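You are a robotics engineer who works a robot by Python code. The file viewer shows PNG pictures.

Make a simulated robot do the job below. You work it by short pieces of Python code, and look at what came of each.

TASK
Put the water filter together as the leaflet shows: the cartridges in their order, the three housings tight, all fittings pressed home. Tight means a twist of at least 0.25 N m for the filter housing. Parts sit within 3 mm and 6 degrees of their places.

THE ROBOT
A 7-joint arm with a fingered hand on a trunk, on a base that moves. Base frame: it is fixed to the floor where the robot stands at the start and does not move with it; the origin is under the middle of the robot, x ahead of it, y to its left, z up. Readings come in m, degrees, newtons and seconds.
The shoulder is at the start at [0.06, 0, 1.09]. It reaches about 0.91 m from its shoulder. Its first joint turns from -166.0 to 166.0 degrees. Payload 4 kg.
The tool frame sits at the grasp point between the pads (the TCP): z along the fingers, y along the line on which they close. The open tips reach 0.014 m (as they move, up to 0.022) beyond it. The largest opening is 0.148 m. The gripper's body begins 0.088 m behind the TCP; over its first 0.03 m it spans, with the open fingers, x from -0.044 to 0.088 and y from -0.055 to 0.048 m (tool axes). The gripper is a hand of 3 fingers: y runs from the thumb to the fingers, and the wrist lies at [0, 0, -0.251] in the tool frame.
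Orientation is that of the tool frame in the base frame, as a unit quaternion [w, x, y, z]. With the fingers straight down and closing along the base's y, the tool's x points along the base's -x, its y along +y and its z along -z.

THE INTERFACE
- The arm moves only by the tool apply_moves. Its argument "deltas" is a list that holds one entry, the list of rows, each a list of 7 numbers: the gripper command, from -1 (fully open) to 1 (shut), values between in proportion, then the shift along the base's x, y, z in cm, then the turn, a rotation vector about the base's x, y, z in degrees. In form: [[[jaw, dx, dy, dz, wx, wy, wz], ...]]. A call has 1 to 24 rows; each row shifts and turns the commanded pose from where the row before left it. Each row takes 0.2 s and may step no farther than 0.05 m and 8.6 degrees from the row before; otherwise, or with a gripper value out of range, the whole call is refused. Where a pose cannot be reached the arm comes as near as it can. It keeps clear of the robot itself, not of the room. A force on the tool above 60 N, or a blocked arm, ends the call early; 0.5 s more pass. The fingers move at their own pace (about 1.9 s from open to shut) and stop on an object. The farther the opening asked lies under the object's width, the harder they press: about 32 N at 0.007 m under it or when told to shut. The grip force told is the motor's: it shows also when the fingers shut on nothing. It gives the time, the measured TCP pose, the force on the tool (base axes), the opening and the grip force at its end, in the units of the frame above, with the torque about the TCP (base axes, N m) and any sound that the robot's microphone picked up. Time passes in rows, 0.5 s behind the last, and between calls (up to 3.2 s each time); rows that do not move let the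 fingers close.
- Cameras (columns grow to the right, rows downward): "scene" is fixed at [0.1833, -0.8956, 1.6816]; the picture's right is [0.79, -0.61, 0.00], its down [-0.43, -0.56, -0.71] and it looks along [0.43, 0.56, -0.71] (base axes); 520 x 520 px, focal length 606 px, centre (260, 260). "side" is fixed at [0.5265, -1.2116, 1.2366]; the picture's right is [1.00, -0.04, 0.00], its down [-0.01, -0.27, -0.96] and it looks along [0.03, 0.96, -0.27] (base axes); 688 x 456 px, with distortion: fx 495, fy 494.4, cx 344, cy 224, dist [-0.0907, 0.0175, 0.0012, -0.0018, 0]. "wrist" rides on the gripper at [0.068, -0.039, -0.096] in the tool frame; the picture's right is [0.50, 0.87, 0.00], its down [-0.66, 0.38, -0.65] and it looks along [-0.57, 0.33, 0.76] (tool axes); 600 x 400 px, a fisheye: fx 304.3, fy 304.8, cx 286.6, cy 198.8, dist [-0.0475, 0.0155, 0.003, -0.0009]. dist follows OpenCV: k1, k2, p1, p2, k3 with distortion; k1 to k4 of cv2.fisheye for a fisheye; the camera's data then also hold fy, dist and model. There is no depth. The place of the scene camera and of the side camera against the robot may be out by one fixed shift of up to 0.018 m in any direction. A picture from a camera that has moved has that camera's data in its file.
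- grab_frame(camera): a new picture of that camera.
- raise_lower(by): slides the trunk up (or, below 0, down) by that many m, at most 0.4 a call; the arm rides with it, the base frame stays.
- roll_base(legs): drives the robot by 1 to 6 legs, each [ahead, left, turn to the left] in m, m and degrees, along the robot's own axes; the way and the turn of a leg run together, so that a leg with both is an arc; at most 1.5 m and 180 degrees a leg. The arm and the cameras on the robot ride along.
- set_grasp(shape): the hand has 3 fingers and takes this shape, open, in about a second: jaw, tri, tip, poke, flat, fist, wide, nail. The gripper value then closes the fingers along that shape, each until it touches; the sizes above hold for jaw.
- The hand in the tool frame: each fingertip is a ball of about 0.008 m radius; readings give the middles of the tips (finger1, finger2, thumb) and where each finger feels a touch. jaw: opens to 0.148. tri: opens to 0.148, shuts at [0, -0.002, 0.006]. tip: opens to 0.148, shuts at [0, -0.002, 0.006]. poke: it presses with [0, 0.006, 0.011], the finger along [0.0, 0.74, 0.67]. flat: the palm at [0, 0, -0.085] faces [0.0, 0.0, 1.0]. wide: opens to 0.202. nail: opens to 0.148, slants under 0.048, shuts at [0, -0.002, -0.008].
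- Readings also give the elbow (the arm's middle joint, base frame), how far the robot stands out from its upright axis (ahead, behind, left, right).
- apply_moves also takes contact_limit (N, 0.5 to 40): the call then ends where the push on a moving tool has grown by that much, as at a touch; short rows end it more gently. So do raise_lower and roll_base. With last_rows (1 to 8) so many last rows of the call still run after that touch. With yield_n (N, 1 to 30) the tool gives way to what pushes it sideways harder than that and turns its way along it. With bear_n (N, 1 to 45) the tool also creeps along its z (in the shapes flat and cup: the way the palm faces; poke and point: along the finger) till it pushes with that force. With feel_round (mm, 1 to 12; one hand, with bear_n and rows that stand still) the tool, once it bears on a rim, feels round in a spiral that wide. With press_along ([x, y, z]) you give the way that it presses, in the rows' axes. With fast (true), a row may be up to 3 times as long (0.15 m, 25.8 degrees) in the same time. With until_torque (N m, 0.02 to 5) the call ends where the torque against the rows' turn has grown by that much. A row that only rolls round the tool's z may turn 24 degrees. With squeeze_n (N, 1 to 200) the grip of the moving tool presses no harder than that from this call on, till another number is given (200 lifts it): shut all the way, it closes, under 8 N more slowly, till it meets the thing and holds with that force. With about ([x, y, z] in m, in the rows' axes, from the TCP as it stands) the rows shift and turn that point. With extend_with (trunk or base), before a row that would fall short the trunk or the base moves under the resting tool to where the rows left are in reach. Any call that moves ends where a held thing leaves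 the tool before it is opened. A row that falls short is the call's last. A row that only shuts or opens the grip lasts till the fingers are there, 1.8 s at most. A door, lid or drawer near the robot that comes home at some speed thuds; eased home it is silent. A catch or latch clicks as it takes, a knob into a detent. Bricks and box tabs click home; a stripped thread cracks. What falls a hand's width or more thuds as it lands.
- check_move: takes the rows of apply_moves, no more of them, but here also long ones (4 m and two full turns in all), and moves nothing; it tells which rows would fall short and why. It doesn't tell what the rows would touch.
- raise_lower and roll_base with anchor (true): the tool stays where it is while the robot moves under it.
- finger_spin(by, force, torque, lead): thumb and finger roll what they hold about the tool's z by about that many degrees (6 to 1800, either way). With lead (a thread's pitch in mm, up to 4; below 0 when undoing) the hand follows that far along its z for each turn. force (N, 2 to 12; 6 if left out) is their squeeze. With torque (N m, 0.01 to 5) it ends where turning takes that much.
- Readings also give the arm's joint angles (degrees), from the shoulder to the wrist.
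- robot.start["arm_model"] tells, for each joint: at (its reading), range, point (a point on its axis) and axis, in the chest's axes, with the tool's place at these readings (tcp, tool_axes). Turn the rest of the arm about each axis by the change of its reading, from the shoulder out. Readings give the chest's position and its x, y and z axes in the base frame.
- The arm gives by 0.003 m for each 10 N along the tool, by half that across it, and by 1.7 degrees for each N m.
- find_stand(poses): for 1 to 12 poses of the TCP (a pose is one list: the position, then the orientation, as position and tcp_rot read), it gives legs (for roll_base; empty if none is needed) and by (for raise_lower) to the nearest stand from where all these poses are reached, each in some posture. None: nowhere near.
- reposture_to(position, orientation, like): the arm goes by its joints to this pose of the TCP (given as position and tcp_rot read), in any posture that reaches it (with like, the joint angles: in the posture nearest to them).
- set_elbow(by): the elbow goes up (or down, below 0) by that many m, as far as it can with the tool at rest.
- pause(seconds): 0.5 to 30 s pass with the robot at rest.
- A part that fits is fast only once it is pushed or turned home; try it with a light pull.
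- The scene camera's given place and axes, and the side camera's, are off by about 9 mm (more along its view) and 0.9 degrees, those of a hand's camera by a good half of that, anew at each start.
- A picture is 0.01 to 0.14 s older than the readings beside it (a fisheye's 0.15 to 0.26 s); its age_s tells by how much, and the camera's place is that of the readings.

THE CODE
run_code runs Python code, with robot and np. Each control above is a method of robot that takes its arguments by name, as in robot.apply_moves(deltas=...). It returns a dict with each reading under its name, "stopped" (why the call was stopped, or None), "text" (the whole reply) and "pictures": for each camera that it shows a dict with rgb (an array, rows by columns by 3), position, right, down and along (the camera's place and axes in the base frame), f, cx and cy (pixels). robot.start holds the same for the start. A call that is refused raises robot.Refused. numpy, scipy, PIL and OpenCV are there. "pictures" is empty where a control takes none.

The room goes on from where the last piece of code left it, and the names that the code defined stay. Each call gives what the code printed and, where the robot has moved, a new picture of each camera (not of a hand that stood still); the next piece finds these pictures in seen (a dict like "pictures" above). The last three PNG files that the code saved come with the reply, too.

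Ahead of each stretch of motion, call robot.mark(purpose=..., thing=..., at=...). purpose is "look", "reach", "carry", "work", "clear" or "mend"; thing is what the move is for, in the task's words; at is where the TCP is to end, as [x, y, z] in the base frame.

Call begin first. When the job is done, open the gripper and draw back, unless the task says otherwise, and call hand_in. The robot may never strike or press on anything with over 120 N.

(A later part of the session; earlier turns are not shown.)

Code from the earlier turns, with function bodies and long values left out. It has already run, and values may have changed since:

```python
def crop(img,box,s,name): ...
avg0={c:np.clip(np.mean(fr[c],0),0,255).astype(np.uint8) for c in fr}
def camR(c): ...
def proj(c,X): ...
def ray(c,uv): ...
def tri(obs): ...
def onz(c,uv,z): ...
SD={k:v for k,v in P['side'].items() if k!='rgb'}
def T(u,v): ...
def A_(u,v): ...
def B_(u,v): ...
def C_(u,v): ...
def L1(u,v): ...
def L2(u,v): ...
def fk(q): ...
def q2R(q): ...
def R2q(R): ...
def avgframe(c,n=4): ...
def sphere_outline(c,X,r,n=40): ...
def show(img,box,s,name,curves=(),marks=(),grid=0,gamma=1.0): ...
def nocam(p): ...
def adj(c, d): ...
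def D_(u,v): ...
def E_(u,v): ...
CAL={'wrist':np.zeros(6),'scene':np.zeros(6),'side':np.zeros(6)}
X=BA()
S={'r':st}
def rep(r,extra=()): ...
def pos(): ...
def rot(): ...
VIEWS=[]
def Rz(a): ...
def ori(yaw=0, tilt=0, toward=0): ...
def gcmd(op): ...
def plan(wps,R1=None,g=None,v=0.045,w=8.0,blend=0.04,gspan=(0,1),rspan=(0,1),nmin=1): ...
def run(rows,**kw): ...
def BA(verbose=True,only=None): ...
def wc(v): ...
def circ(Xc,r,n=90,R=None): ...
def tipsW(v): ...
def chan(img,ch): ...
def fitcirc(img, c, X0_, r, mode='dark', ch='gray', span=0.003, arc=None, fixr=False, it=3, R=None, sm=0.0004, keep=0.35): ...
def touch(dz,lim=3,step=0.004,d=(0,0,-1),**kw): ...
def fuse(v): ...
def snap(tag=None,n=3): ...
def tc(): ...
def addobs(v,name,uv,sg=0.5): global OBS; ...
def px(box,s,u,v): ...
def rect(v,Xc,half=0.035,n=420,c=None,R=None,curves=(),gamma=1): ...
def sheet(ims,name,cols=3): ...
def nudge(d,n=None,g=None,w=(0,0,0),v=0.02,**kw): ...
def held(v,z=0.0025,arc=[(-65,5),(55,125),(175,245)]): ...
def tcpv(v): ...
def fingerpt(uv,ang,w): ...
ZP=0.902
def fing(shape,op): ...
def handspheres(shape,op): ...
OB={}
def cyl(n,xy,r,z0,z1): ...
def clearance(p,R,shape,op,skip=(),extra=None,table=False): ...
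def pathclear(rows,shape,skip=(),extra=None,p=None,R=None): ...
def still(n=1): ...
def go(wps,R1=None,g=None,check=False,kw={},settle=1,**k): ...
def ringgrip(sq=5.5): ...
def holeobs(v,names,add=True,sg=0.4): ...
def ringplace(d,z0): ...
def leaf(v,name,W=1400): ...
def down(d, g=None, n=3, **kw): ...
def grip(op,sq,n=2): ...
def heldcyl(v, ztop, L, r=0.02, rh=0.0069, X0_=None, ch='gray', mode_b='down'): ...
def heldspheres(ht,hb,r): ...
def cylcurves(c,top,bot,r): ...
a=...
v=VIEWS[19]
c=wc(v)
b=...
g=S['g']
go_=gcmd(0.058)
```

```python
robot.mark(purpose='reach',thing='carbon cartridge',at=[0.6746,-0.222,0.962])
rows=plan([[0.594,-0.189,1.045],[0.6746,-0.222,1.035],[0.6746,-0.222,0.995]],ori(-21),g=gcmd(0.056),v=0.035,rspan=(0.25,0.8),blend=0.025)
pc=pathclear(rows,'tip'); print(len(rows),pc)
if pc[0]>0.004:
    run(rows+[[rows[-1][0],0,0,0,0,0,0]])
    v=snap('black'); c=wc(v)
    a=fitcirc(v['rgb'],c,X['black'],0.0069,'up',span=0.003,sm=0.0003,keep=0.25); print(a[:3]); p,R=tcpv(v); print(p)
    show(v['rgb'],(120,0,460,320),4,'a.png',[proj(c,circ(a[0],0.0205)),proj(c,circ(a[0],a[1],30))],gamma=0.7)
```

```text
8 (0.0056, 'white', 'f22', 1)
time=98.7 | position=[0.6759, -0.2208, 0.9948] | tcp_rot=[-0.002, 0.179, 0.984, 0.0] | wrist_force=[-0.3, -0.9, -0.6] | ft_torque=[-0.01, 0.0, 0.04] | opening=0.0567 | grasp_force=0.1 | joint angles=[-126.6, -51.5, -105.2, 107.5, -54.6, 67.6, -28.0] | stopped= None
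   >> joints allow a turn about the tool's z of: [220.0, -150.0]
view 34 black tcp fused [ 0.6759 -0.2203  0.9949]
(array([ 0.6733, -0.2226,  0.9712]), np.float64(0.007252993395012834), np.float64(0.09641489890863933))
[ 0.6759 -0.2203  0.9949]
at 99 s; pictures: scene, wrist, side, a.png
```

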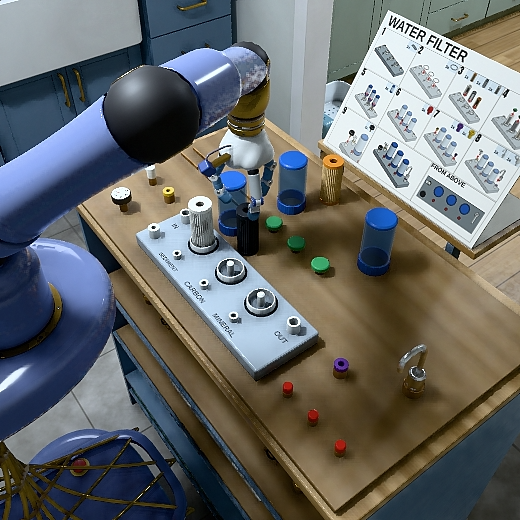

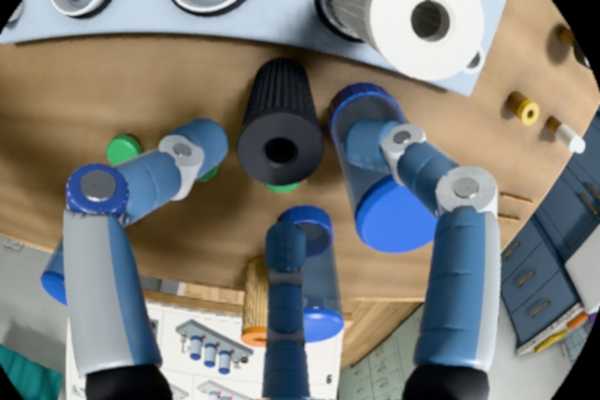

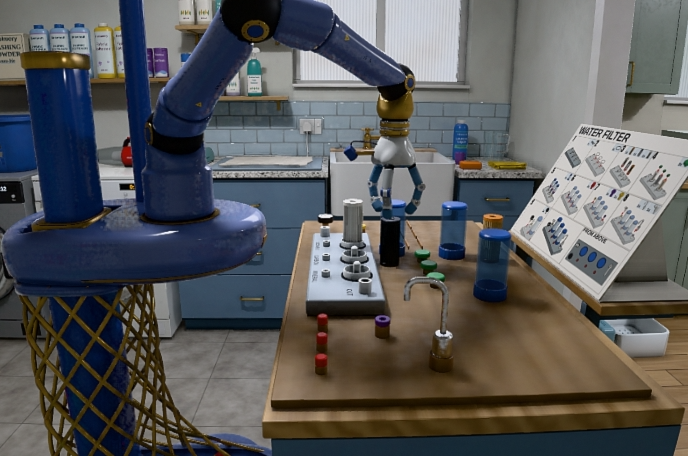

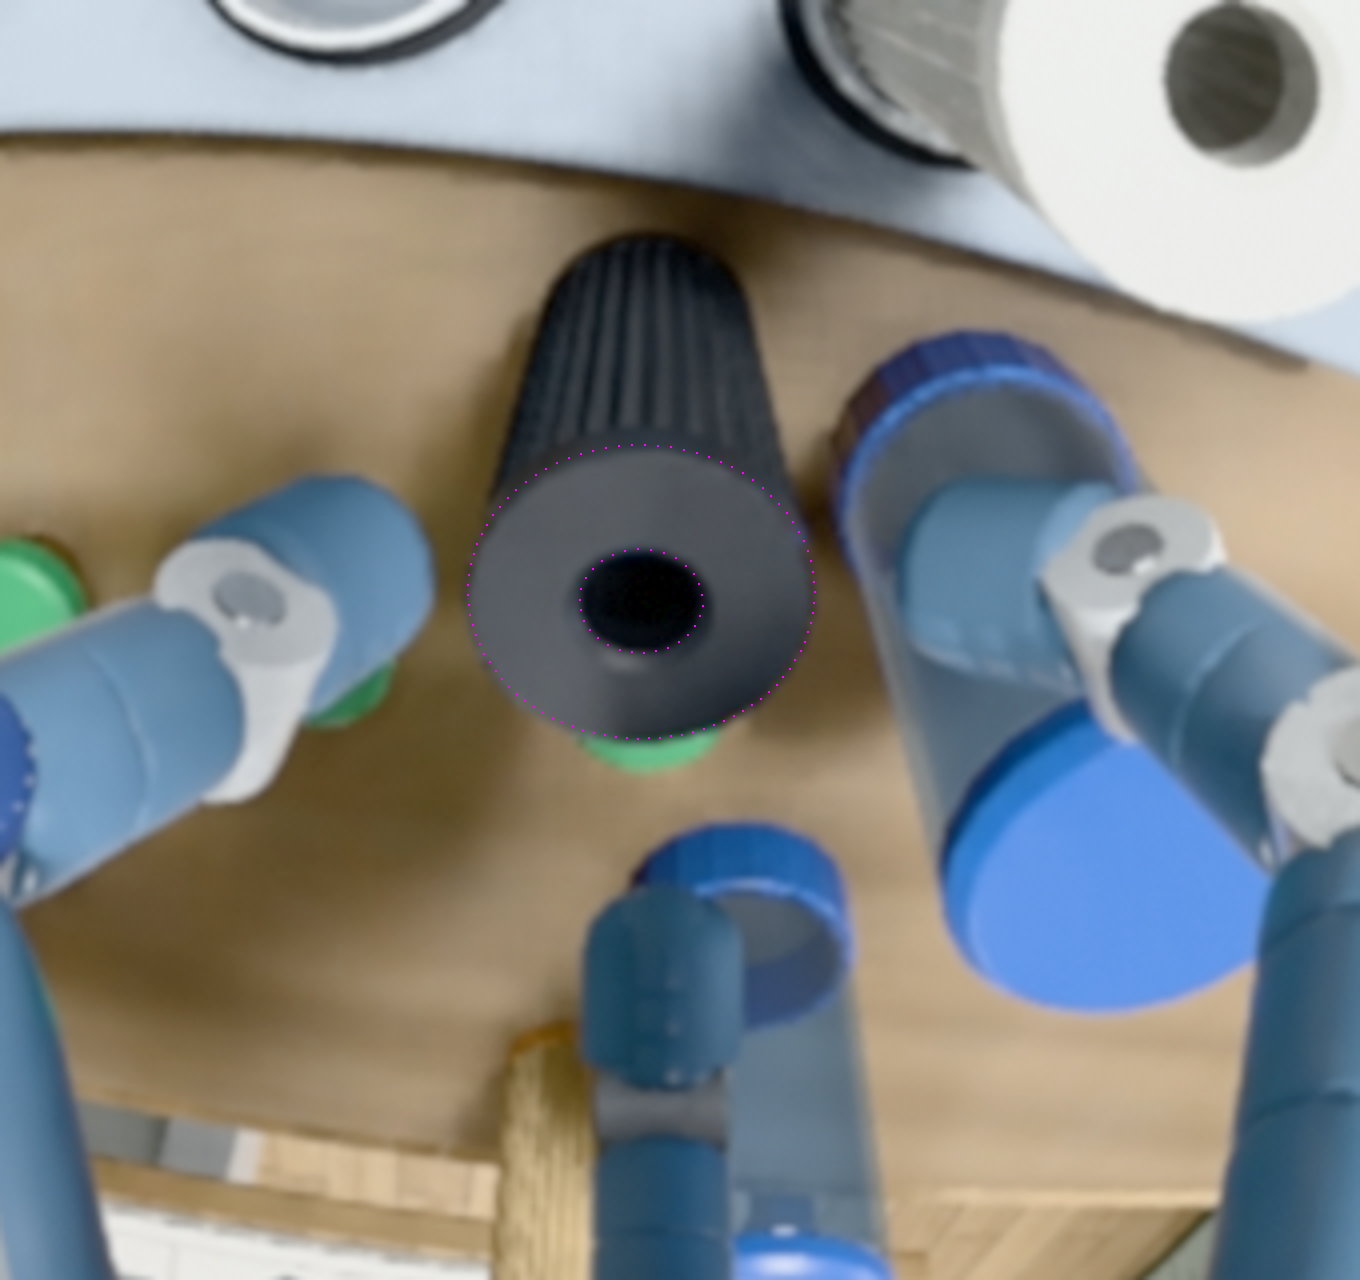

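```python
run(down((-0.0026,-0.0023,-0.033),gcmd(0.052),4))
r=grip(0.0,18)
v=snap('blackgrip'); c=wc(v)
def heldcyl(v,ztop,L,r=0.0203,X0_=None,ch='gray',mode_b='down',mode_t=None):
    c=wc(v); p,R=tcpv(v)
    az=np.degrees(np.arctan2(*(c['position']-X0_)[1::-1]))
    bot=fitcirc(v['rgb'],c,[X0_[0],X0_[1],ztop-L],r,mode_b,span=0.004,sm=0.0004,ch=ch,fixr=True,arc=[(az-75,az+75)])
    print('bot',bot[:3],'tcp',p)
    return R.T@(bot[0]+[0,0,L]-p),R.T@(bot[0]-p)
ht,hb=heldcyl(v,0.972,0.1,X0_=np.array([0.6733,-0.2226,0.97]),ch='r',mode_b='up'); print(ht,hb)
p,R=tcpv(v)
a_=show(v['rgb'],(190,0,390,270),3.5,None,[proj(c,circ(p+R@ht,0.0203)),proj(c,circ(p+R@hb,0.0203))],gamma=0.7)
del OB['black']; Rg=ori(-21)
tgt=np.array([X['post2'][0],X['post2'][1],0.942])-Rg@hb; print(tgt)
rows=plan([[0.672,-0.226,1.045],[tgt[0]+0.002,tgt[1]+0.002,1.045],tgt],Rg,v=0.035,blend=0.03)
pc=pathclear(rows,'tip',extra=heldspheres(ht,hb,0.0205)); print(len(rows),pc)
if pc[0]>0.004 and 0.03<r['opening']<0.042:
    robot.mark(purpose='carry',thing='carbon cartridge',at=[float(tgt[0]),float(tgt[1]),0.992])
    run(rows+still(1))
    v=snap('black hover'); holeobs(v,['v1','v2','v3','portOUT']); BA(verbose=False); c=wc(v); p,R=tcpv(v)
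    print('bottom',p+R@hb,'top',p+R@ht,'post',X['post2'])
    az=np.degrees(np.arctan2(*(c['position']-(p+R@hb))[1::-1]))
    print(fitcirc(v['rgb'],c,p+R@hb,0.0203,'up',span=0.003,sm=0.0004,fixr=True,arc=[(az-65,az+65)])[:3])
    b_=show(v['rgb'],(190,0,390,270),3.5,None,[proj(c,circ(p+R@ht,0.0203)),proj(c,circ(p+R@hb,0.0203)),proj(c,circ([*X['post2'][:2],0.9158],0.0243))],gamma=0.7)
    sd_=avgframe('side',3); cd=adj(SD,CAL['side'])
    c_=show(sd_['rgb'],(330,175,385,280),9,None,cylcurves(cd,p+R@ht,p+R@hb,0.0205)+[proj(cd,circ([*X['post2'][:2],0.9158],0.0243,40))])
    sheet([a_,b_],'a.png',2); c_.save('b.png')
```

```text
time=99.8 | position=[0.6728, -0.2241, 0.9636] | tcp_rot=[-0.002, 0.179, 0.984, 0.0] | wrist_force=[-0.8, 0.0, 0.3] | ft_torque=[-0.02, 0.01, 0.01] | opening=0.051 | grasp_force=0.1 | joint angles=[-127.3, -53.7, -108.5, 109.5, -58.1, 64.1, -26.3] | stopped= None
   >> joints allow a turn about the tool's z of: [220.0, -150.0]
time=101.2 | position=[0.6728, -0.2241, 0.9635] | tcp_rot=[-0.001, 0.179, 0.984, 0.0] | wrist_force=[0.2, -0.1, -0.6] | ft_torque=[0.0, -0.02, 0.02] | opening=0.0352 | grasp_force=12.7 | joint angles=[-127.3, -53.7, -108.5, 109.5, -58.1, 64.1, -26.2] | stopped= None
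   >> mean force: [0.16, -0.08, 0.05]
   >> touch: [[0.0168, 0.0107, 0.0057], [-0.0191, 0.0094, 0.0071], [0.001, -0.0186, 0.0057]]
   >> joints allow a turn about the tool's z of: [220.0, -150.0]
[[0.0217, 0.0135, 0.006], [-0.0232, 0.0128, 0.0052], [0.0, -0.0233, 0.0056]]
view 35 blackgrip tcp fused [ 0.6728 -0.2243  0.963 ]
bot (array([ 0.6739, -0.2219,  0.872 ]), 0.0203, np.float64(0.06418410195371121)) tcp [ 0.6728 -0.2243  0.963 ]
[-0.0002  0.0026 -0.009 ] [-0.0004  0.0026  0.091 ]
[ 0.593  -0.2799  1.033 ]
8 (0.011, 'post2', 'held', 7)
time=103.3 | position=[0.5939, -0.2789, 1.0319] | tcp_rot=[-0.001, 0.183, 0.983, 0.001] | wrist_force=[0.0, 0.4, -0.2] | ft_torque=[0.01, 0.04, -0.01] | opening=0.0352 | grasp_force=17.9 | joint angles=[-102.5, -44.5, -91.9, 121.4, -49.4, 67.0, -34.4] | stopped= None
   >> touch: [[0.0169, 0.0115, 0.0064], [-0.018, 0.0105, 0.006], [0.0003, -0.0189, 0.005]]
   >> joints allow a turn about the tool's z of: [240.0, -150.0]
view 36 black hover tcp fused [ 0.5933 -0.2791  1.0315]
v1 d(mm) [-0.8 -0.4  0. ] r 3.9 e 0.08
v2 d(mm) [-1.  -0.6  0. ] r 4.09 e 0.05
portOUT d(mm) [-0.8 -0.8  0. ] r 7.17 e 0.0
bottom [ 0.5952 -0.2762  0.9405] top [ 0.595  -0.2763  1.0405] post [ 0.5942 -0.2776  0.928 ]
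(array([ 0.5952, -0.2767,  0.9405]), 0.0203, np.float64(0.08236680778684474))
at 103 s; pictures: scene, wrist, side, a.png, b.png
```

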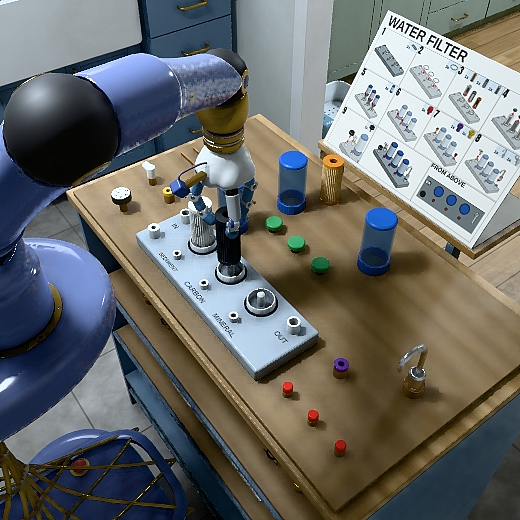

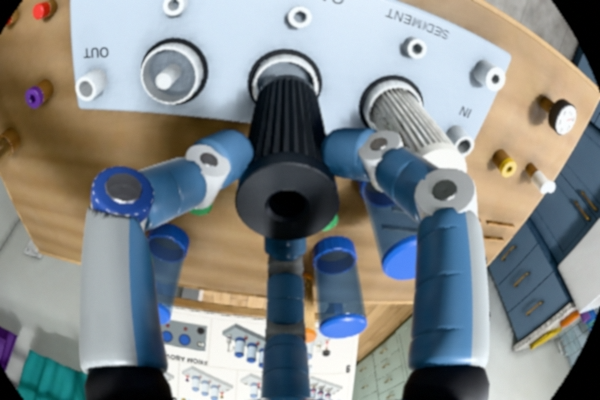

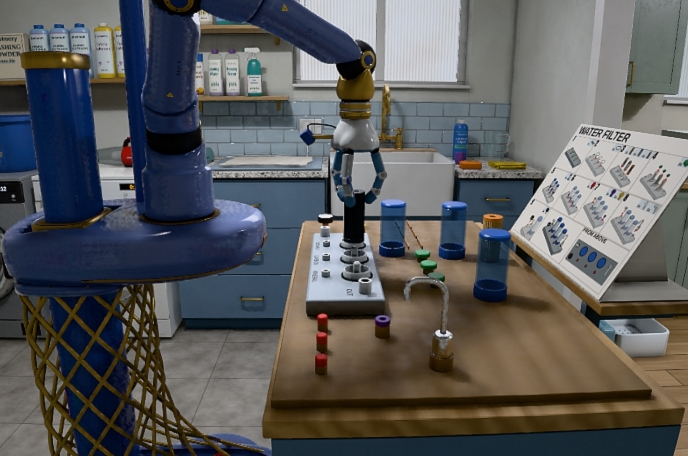

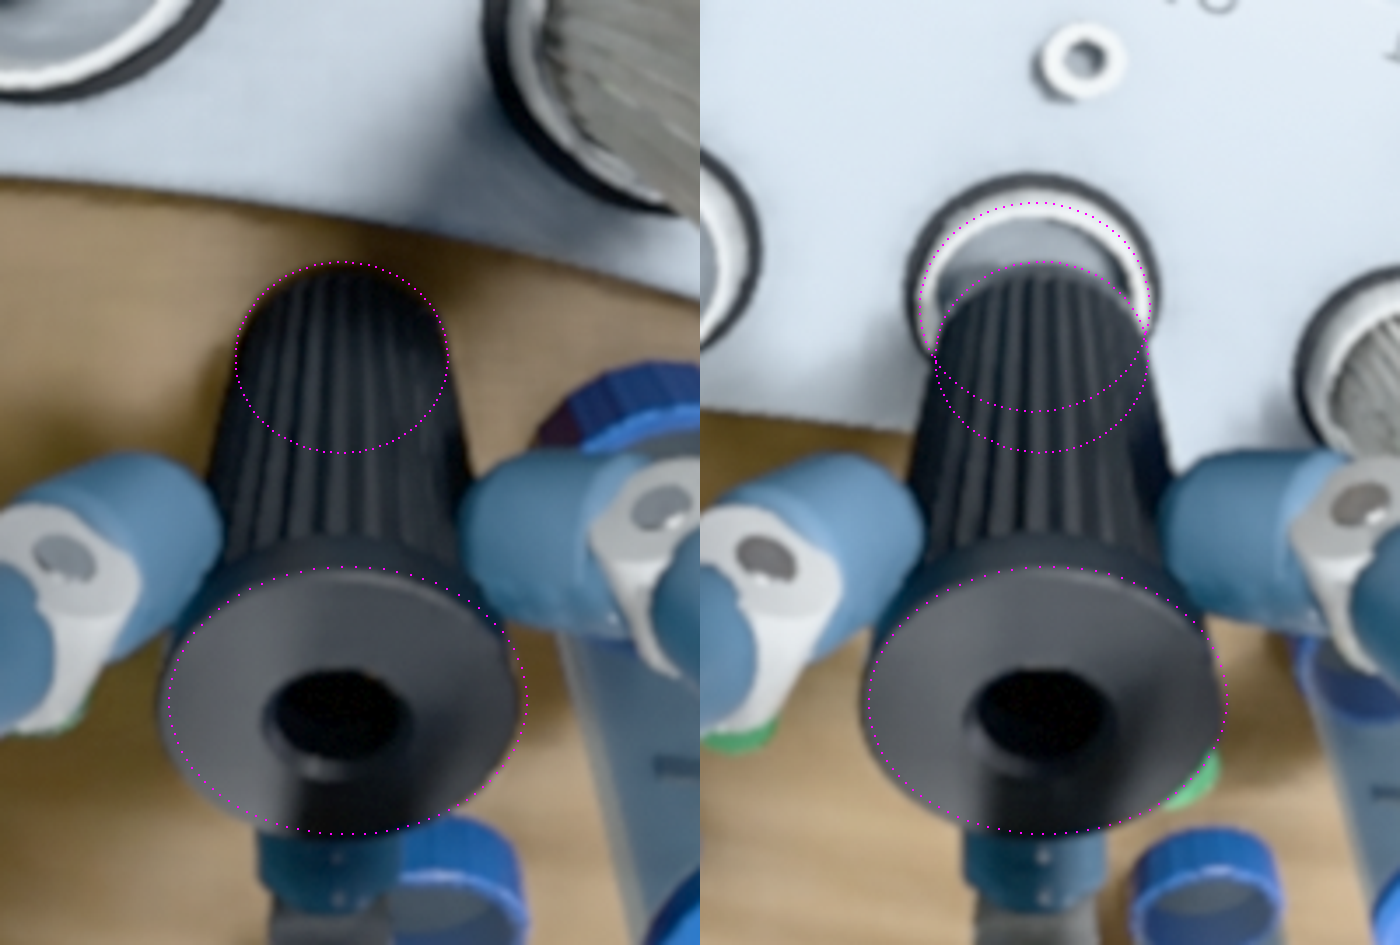

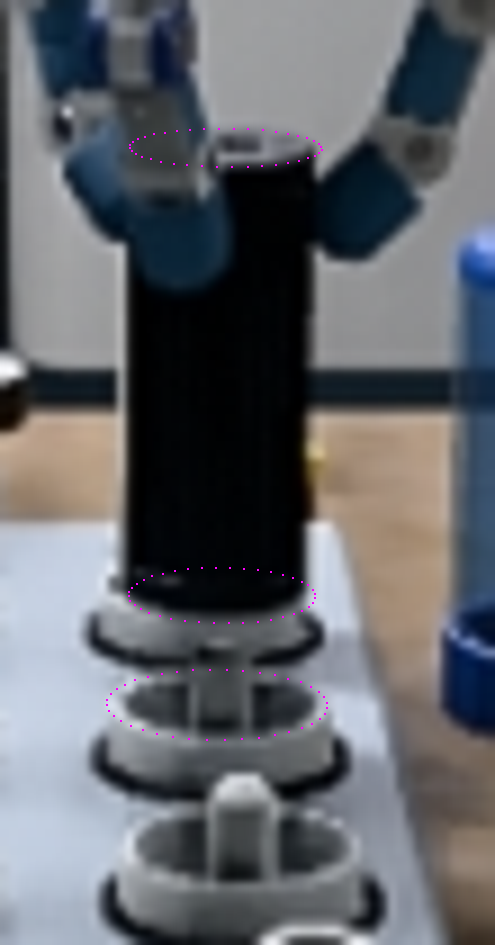

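```python
g=S['g']
r=run([[g,0.0,-0.11,-0.5,0,0,0]]+[[g,0,0,-0.5,0,0,0]]*8,contact_limit=8)
print('bottom z',pos()[2]-hb[2])
if pos()[2]-hb[2]<0.9045:
    robot.mark(purpose='clear',thing='carbon cartridge',at=[0.594,-0.279,1.04])
    run([[gcmd(0.056),0,0,0,0,0,0]])
    cyl('black',X['post2'],0.0205,ZP,1.002)
    for tl in (4,5,6,8):
        Ro=ori(-30,tl,0)
        rows=plan([[0.594,-0.279,1.05],[0.87,-0.21,1.04],[0.895,-0.208,0.998]],Ro,g=gcmd(0.06),v=0.048,rspan=(0.15,0.8),blend=0.03)
        rows2=plan([[0.594,-0.279,1.05],[0.87,-0.21,1.04],[0.895,-0.208,0.998],[0.895,-0.208,0.96]],Ro,g=gcmd(0.06),v=0.048,rspan=(0.15,0.6),blend=0.03)
        print(tl,len(rows),pathclear(rows2,'tip'),robot.check_move(deltas=[rows2])['text'].split('\n')[0])
    for y in range(-60,10,10): print(y,clearance([0.895,-0.208,0.96],ori(y,6,0),'tip',0.056,skip=('orange',))[:2])
```

```text
time=105.9 | position=[0.5938, -0.2793, 0.9917] | tcp_rot=[-0.001, 0.183, 0.983, 0.001] | wrist_force=[0.8, -0.4, 2.0] | ft_torque=[-0.01, -0.01, 0.03] | opening=0.0354 | grasp_force=17.8 | joint angles=[-105.8, -47.2, -97.7, 123.8, -54.9, 62.6, -31.2] | stopped= stopped in row 9: the force on the tool changed by as much as was asked; the commanded pose now lies on the row's line, as far along as the tool got
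   >> touch: [[0.0175, 0.0113, 0.0046], [-0.0181, 0.0102, 0.0058], [0.0016, -0.0188, 0.0044]]
   >> joints allow a turn about the tool's z of: [240.0, -150.0]
   >> stopped in row 9: the force on the tool changed by as much as was asked; the commanded pose now lies on the row's line, as far along as the tool got
bottom z 0.900654429652501
time=107.2 | position=[0.5927, -0.2793, 0.9907] | tcp_rot=[-0.001, 0.183, 0.983, 0.001] | wrist_force=[0.4, -0.5, -0.6] | ft_torque=[0.01, -0.02, -0.01] | opening=0.0556 | grasp_force=0.2 | joint angles=[-105.8, -47.2, -97.8, 123.9, -54.9, 62.6, -31.1] | stopped= None
   >> mean force: [0.32, -0.01, 1.49]
   >> joints allow a turn about the tool's z of: [240.0, -150.0]
4 11 (0.0049, 'black', 'f22', 0) every row is in reach
5 11 (0.0049, 'black', 'f22', 0) every row is in reach
6 11 (0.0049, 'black', 'f22', 0) every row is in reach
8 11 (0.0046, 'hB', 'f11', 11) every row is in reach
-60 [(0.0236, 'hB', 'th2'), (0.0906, 'hA', 'cam')]
-50 [(0.0254, 'hB', 'f11'), (0.0867, 'hA', 'cam')]
-40 [(0.0157, 'hB', 'f11'), (0.0866, 'hA', 'cam')]
-30 [(0.006, 'hB', 'f11'), (0.0903, 'hA', 'cam')]
-20 [(-0.0032, 'hB', 'f11'), (0.0965, 'hC', 'th1')]
-10 [(-0.0094, 'hB', 'f11'), (0.097, 'hC', 'th1')]
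0 [(-0.0142, 'hB', 'f11'), (0.1001, 'hC', 'th1')]
at 107 s; pictures: scene, wrist, side
```

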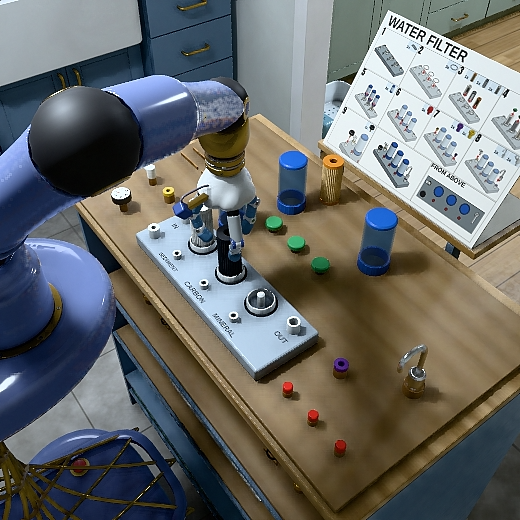

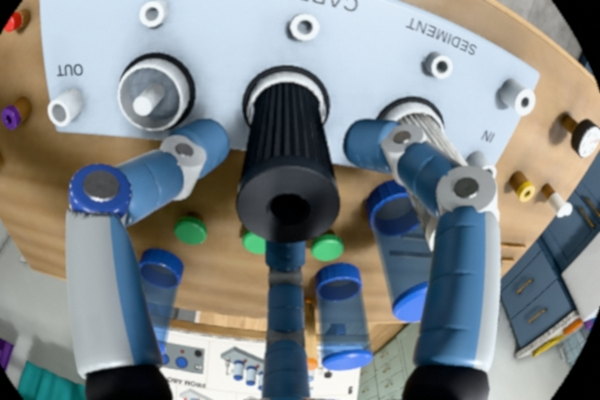

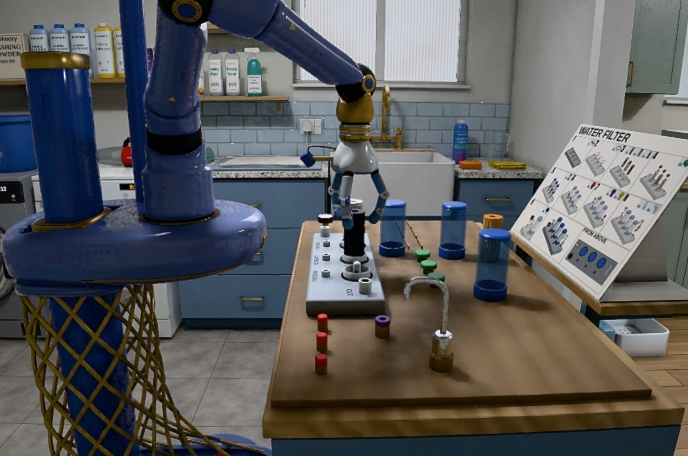

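```python
robot.mark(purpose='reach',thing='mineral cartridge',at=[0.8955,-0.208,0.96])
Ro=ori(-45,5,0)
rows=plan([[0.594,-0.279,1.05],[0.87,-0.21,1.04],[0.8955,-0.208,0.996]],Ro,g=gcmd(0.058),v=0.048,rspan=(0.15,0.8),blend=0.03)
print(pathclear(rows,'tip'),robot.check_move(deltas=[rows])['text'].split('\n')[0])
run(rows+[[rows[-1][0],0,0,0,0,0,0]])
v=snap('orange'); c=wc(v)
a=fitcirc(v['rgb'],c,X['orange'],0.0069,'up',span=0.003,sm=0.0003,keep=0.25); print(a[:3]); p,R=tcpv(v); print(p)
a2=fitcirc(v['rgb'],c,X['orange'],0.0205,'down',span=0.003,sm=0.0003,arc=[(-115,85)],ch='rb'); print(a2[:3])
show(v['rgb'],(120,0,460,320),4,'a.png',[proj(c,circ(a[0],0.0205)),proj(c,circ(a[0],a[1],30))])
```

```text
(0.0049, 'black', 'f22', 0) every row is in reach
time=109.8 | position=[0.8948, -0.2082, 0.9956] | tcp_rot=[0.042, 0.383, 0.923, 0.019] | wrist_force=[-0.2, 0.5, 0.7] | ft_torque=[-0.03, 0.02, -0.04] | opening=0.0571 | grasp_force=0.1 | joint angles=[-161.5, -70.5, -118.4, 42.4, -57.7, 81.9, -26.9] | stopped= None
   >> joints allow a turn about the tool's z of: [200.0, -140.0]
view 37 orange tcp fused [ 0.8948 -0.2085  0.9962]
(array([ 0.8975, -0.2087,  0.9712]), np.float64(0.007129904639425061), np.float64(0.10067424080510093))
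[ 0.8948 -0.2085  0.9962]
(array([ 0.8986, -0.2089,  0.9712]), np.float64(0.020519735135415017), np.float64(0.08077001277783519))
at 110 s; pictures: scene, wrist, side, a.png
```

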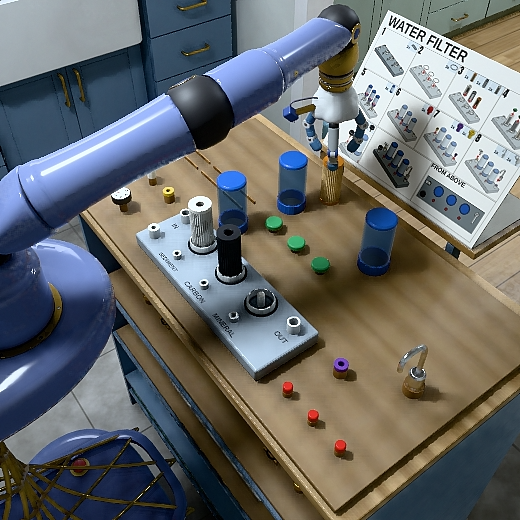

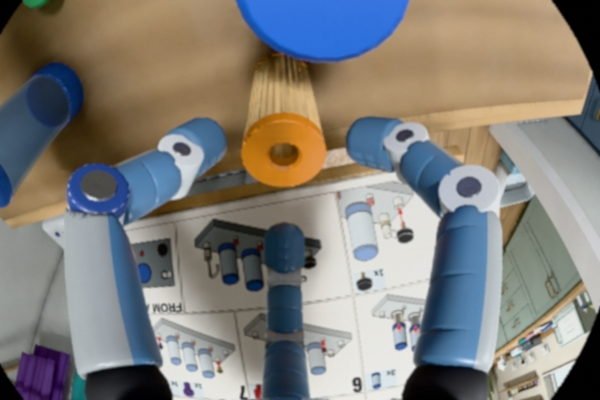

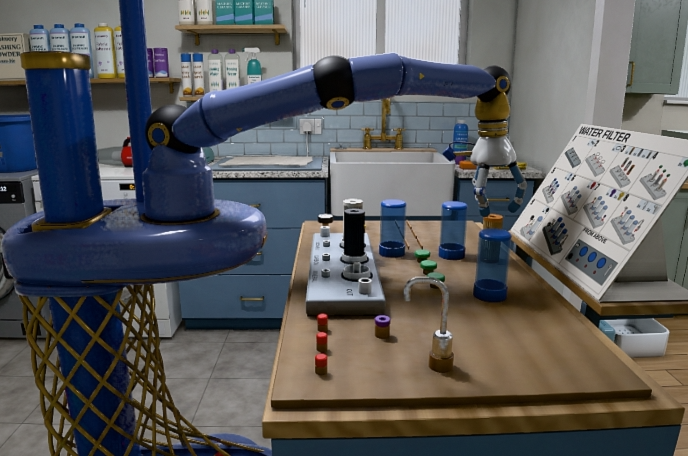

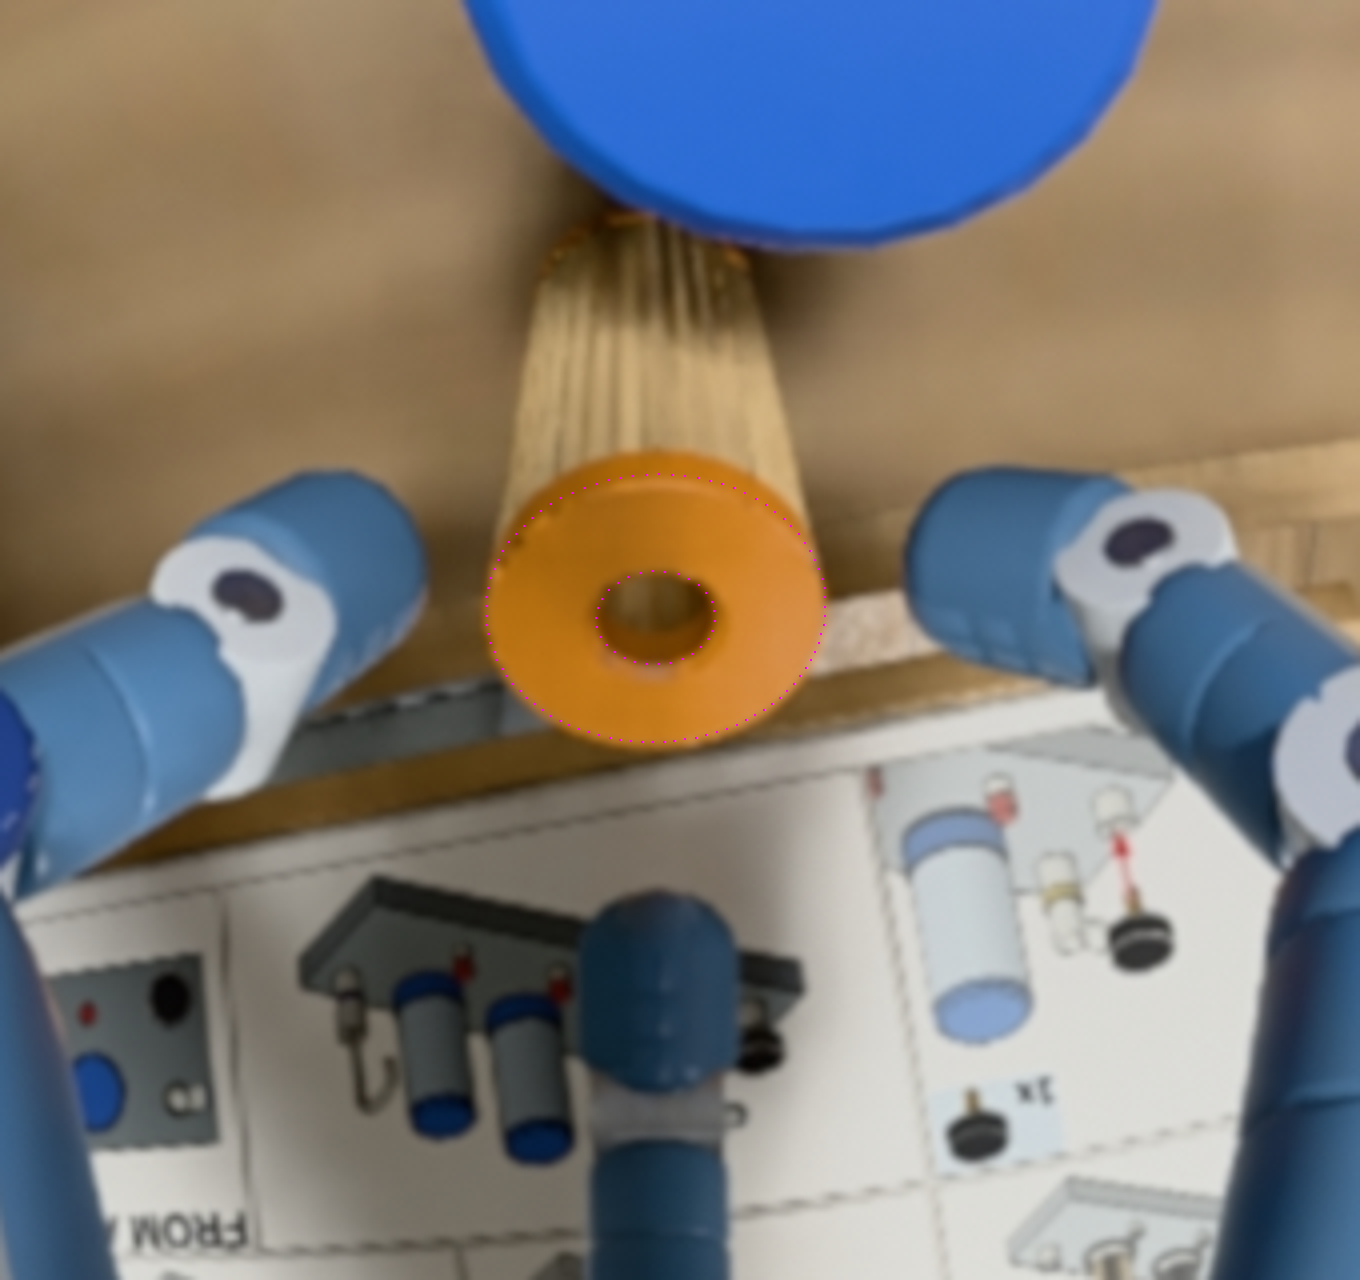

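```python
run(down((0.0017,-0.0001,-0.035),gcmd(0.052),4))
r=grip(0.0,18)
v=snap('orangegrip'); c=wc(v); p,R=tcpv(v)
ctr=np.array([p[0]+0.0005,p[1],0.972]); hb=R.T@(ctr-[0,0,0.1]-p); ht=R.T@(ctr-p)
del OB['orange']; Rg=ori(-45,5,0)
tgt=np.array([X['post3'][0],X['post3'][1],0.942])-Rg@hb; print(tgt)
rows=plan([[0.893,-0.212,0.985],[0.86,-0.285,1.02],[0.72,-0.33,1.05],[tgt[0]+0.003,tgt[1],1.048],tgt],Rg,v=0.045,blend=0.05)
pc=pathclear(rows,'tip',extra=heldspheres(ht,hb,0.0205)); t_=robot.check_move(deltas=[rows])['text'].split('\n')[0]; print(len(rows),pc,t_)
if pc[0]>0.005 and 0.03<r['opening']<0.042 and t_.startswith('every'):
    robot.mark(purpose='carry',thing='mineral cartridge',at=[float(tgt[0]),float(tgt[1]),0.991])
    run(rows+still(1))
    v=snap('orange hover'); holeobs(v,['v1','v2','v3','portOUT']); BA(verbose=False); c=wc(v); p,R=tcpv(v)
    print('bottom',p+R@hb,'top',p+R@ht,'post',X['post3'])
    az=np.degrees(np.arctan2(*(c['position']-(p+R@hb))[1::-1]))
    bb=fitcirc(v['rgb'],c,p+R@hb,0.0205,'down',ch='rb',span=0.004,sm=0.0004,fixr=True,arc=[(az-65,az+65)]); print(bb[:3])
    b_=show(v['rgb'],(190,0,390,270),3.5,'a.png',[proj(c,circ(p+R@ht,0.0205)),proj(c,circ(bb[0],0.0205)),proj(c,circ([*X['post3'][:2],0.9158],0.0243))])
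    sd_=avgframe('side',3); cd=adj(SD,CAL['side'])
    show(sd_['rgb'],(330,185,385,290),9,'b.png',cylcurves(cd,p+R@ht,bb[0],0.0205)+[proj(cd,circ([*X['post3'][:2],0.9158],0.0243,40))])
```

```text
time=111.1 | position=[0.8982, -0.2101, 0.9604] | tcp_rot=[0.042, 0.383, 0.923, 0.019] | wrist_force=[-0.7, 0.3, -1.1] | ft_torque=[0.0, -0.03, 0.0] | opening=0.0502 | grasp_force=0.0 | joint angles=[-160.9, -73.1, -119.1, 44.1, -59.0, 78.3, -26.1] | stopped= None
   >> joints allow a turn about the tool's z of: [200.0, -150.0]
time=112.4 | position=[0.8982, -0.2096, 0.96] | tcp_rot=[0.042, 0.383, 0.923, 0.018] | wrist_force=[-0.6, 1.2, 1.0] | ft_torque=[-0.01, 0.0, -0.01] | opening=0.0347 | grasp_force=12.5 | joint angles=[-160.9, -73.1, -119.1, 44.2, -59.0, 78.3, -26.0] | stopped= None
   >> mean force: [0.07, 0.21, 0.11]
   >> touch: [[0.0171, 0.0115, 0.0054], [-0.0174, 0.0091, 0.005], [0.0001, -0.0193, 0.0059]]
   >> joints allow a turn about the tool's z of: [200.0, -150.0]
[[0.0212, 0.0129, 0.0059], [-0.0221, 0.0122, 0.0056], [0.0, -0.0248, 0.0064]]
view 38 orangegrip tcp fused [ 0.8983 -0.2094  0.9597]
[ 0.5928 -0.3675  1.0297]
12 (0.011, 'post3', 'held', 11) every row is in reach
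time=115.4 | position=[0.5935, -0.3686, 1.0292] | tcp_rot=[0.04, 0.384, 0.922, 0.016] | wrist_force=[0.0, 0.7, -0.9] | ft_torque=[0.03, -0.04, 0.02] | opening=0.0341 | grasp_force=18.0 | joint angles=[-90.4, -41.5, -95.9, 120.1, -48.9, 59.6, -26.4] | stopped= None
   >> touch: [[0.017, 0.0109, 0.006], [-0.017, 0.0093, 0.0052], [-0.0001, -0.0204, 0.006]]
   >> joints allow a turn about the tool's z of: [230.0, -160.0]
view 39 orange hover tcp fused [ 0.5938 -0.3684  1.0293]
portOUT d(mm) [ 0.6 -1.2  0. ] r 7.32 e 0.08
bottom [ 0.5935 -0.3681  0.9413] top [ 0.5942 -0.3679  1.0413] post [ 0.5928 -0.3677  0.9281]
(array([ 0.5964, -0.367 ,  0.9413]), 0.0205, np.float64(0.060467199446835596))
at 115 s; pictures: scene, wrist, side, a.png, b.png
```

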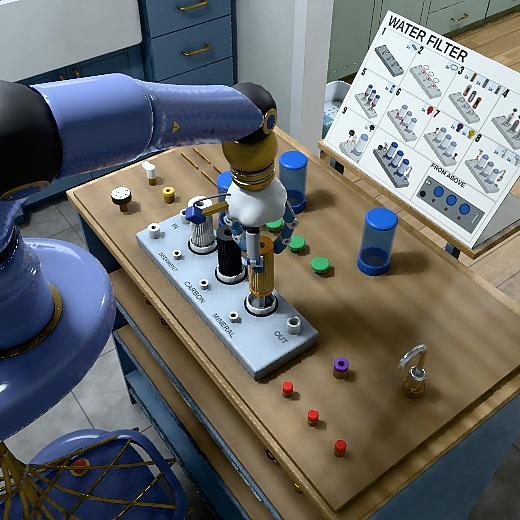

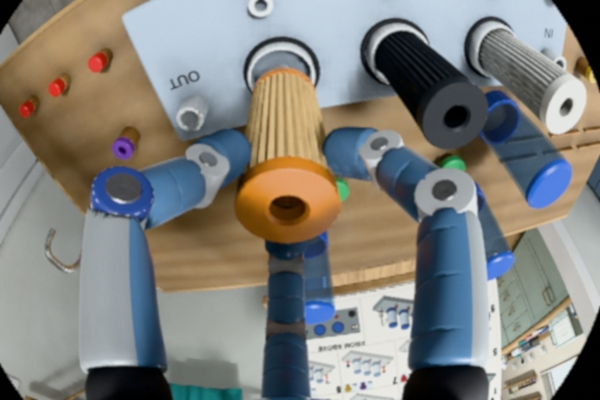

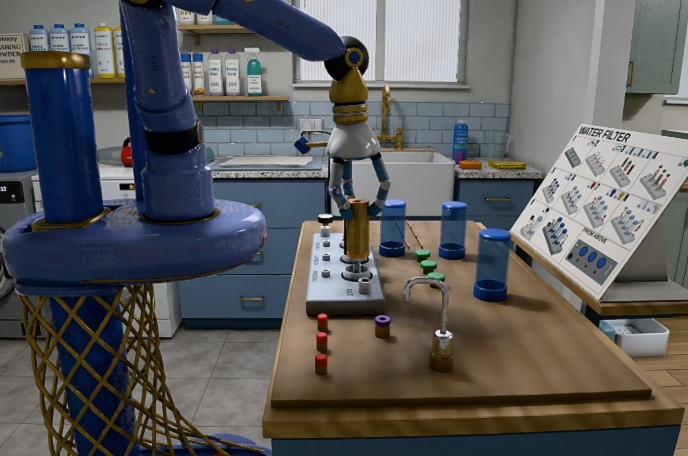

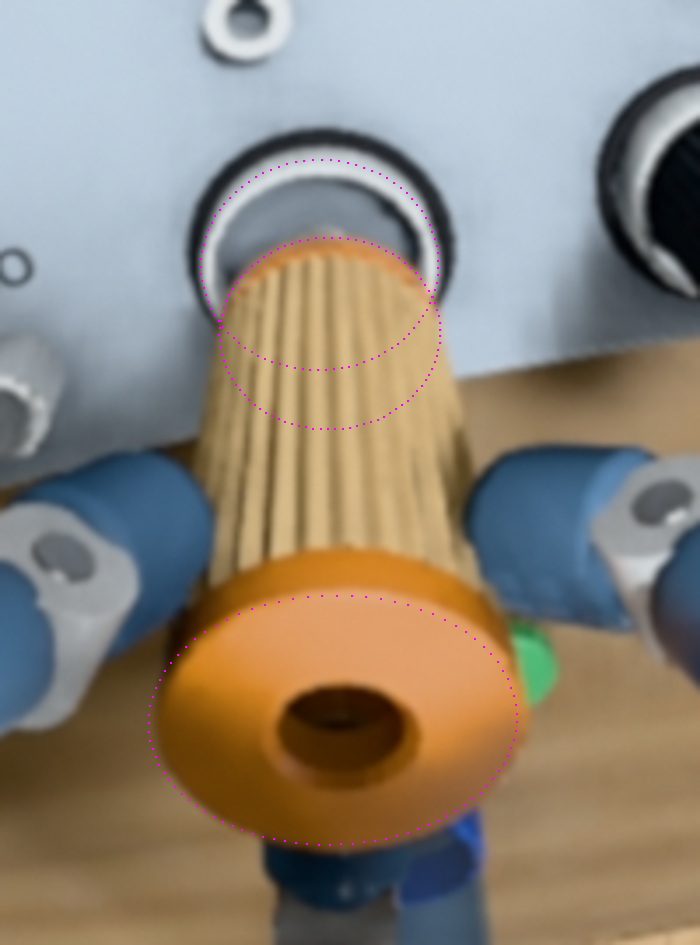

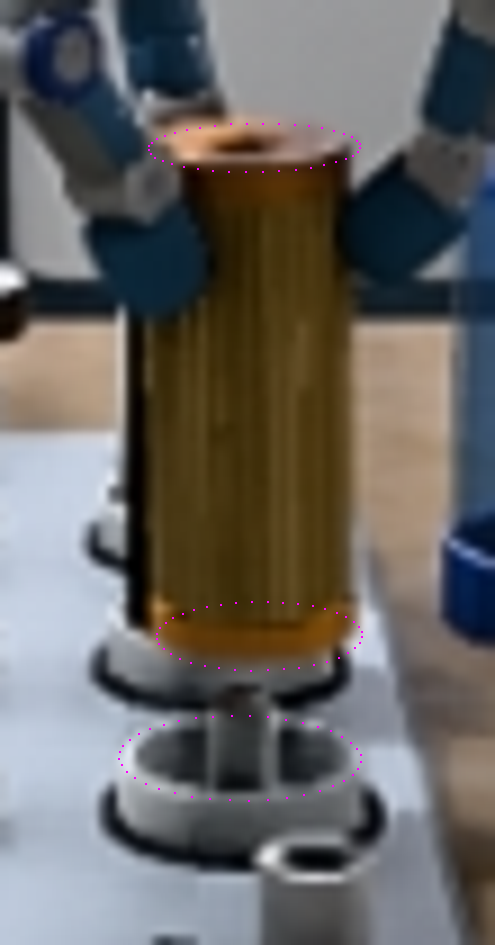

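```python
g=S['g']
r=run([[g,-0.10,-0.07,-0.4,0,1.0,0]]+[[g,0,0,-0.5,0,0,0]]*8,contact_limit=8)
print('bottom z',pos()[2]-0.0877)
if pos()[2]-0.0877<0.9045:
    robot.mark(purpose='clear',thing='mineral cartridge',at=[0.593,-0.368,1.04])
    run([[gcmd(0.056),0,0,0,0,0,0]])
    cyl('orange',X['post3'],0.0205,ZP,1.002)
v=snap('orange placed')
# measure the green caps in earlier close views
ims=[]
for i in (19,22,23,28,29):
    vv=VIEWS[i]; cc=wc(vv); uv=proj(cc,X['g2'])[0]; b=(int(uv[0]-45),int(uv[1]-50),int(uv[0]+45),int(uv[1]+35))
    ims.append(show(vv['rgb'],b,6,None,[proj(cc,circ([*X['g2'][:2],z],r_,50)) for z,r_ in((0.894,0.0168),(0.888,0.0168),(0.872,0.011))]))
ims.append(show(avg0['side'],(405,240,455,295),10,None,[proj(cd,circ([*X['g2'][:2],z],r_,50)) for z,r_ in((0.894,0.0168),(0.888,0.0168),(0.872,0.011))]))
sheet(ims,'a.png',3)
for k in('g1','g2','g3'):
    print(k,X[k],[(y,clearance([*X[k][:2],0.897],ori(y),'tip',0.046,skip=(k,))[0][:2]) for y in range(-60,31,15)])
```

```text
time=117.7 | position=[0.5922, -0.3684, 0.9886] | tcp_rot=[0.035, 0.383, 0.923, 0.012] | wrist_force=[2.1, 0.2, 5.2] | ft_torque=[0.01, 0.01, 0.0] | opening=0.0343 | grasp_force=18.6 | joint angles=[-94.7, -43.8, -102.7, 122.2, -54.0, 55.3, -23.2] | stopped= None
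   >> touch: [[0.0169, 0.0107, 0.0062], [-0.0168, 0.0085, 0.0047], [-0.0003, -0.0197, 0.0062]]
   >> joints allow a turn about the tool's z of: [230.0, -160.0]
bottom z 0.9009
time=120.3 | position=[0.5922, -0.3685, 0.9886] | tcp_rot=[0.034, 0.384, 0.923, 0.011] | wrist_force=[1.0, -0.2, 0.1] | ft_torque=[-0.01, 0.0, 0.0] | opening=0.0546 | grasp_force=0.1 | joint angles=[-94.7, -43.8, -102.7, 122.1, -53.9, 55.4, -23.3] | stopped= None
   >> mean force: [0.26, -0.09, 0.56]
   >> joints allow a turn about the tool's z of: [230.0, -160.0]
view 40 orange placed tcp fused [ 0.5923 -0.3685  0.9882]
g1 [ 0.7457 -0.2106  0.8935] [(-60, (-0.009, 'hA')), (-45, (-0.0036, 'hA')), (-30, (-0.0133, 'hA')), (-15, (-0.02, 'hA')), (0, (-0.0175, 'hB')), (15, (-0.0087, 'hB')), (30, (0.0012, 'hA'))]
g2 [ 0.7436 -0.2814  0.8936] [(-60, (0.0094, 'g1')), (-45, (0.0124, 'g1')), (-30, (0.0168, 'g3')), (-15, (0.0106, 'g3')), (0, (0.0083, 'g3')), (15, (0.0107, 'g3')), (30, (0.017, 'g1'))]
g3 [ 0.7426 -0.3506  0.8936] [(-60, (0.0025, 'hC')), (-45, (0.0054, 'hC')), (-30, (0.0153, 'hC')), (-15, (0.0235, 'hC')), (0, (0.0235, 'hC')), (15, (0.0235, 'hC')), (30, (0.016, 'g2'))]
at 120 s; pictures: scene, wrist, side, a.png
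```

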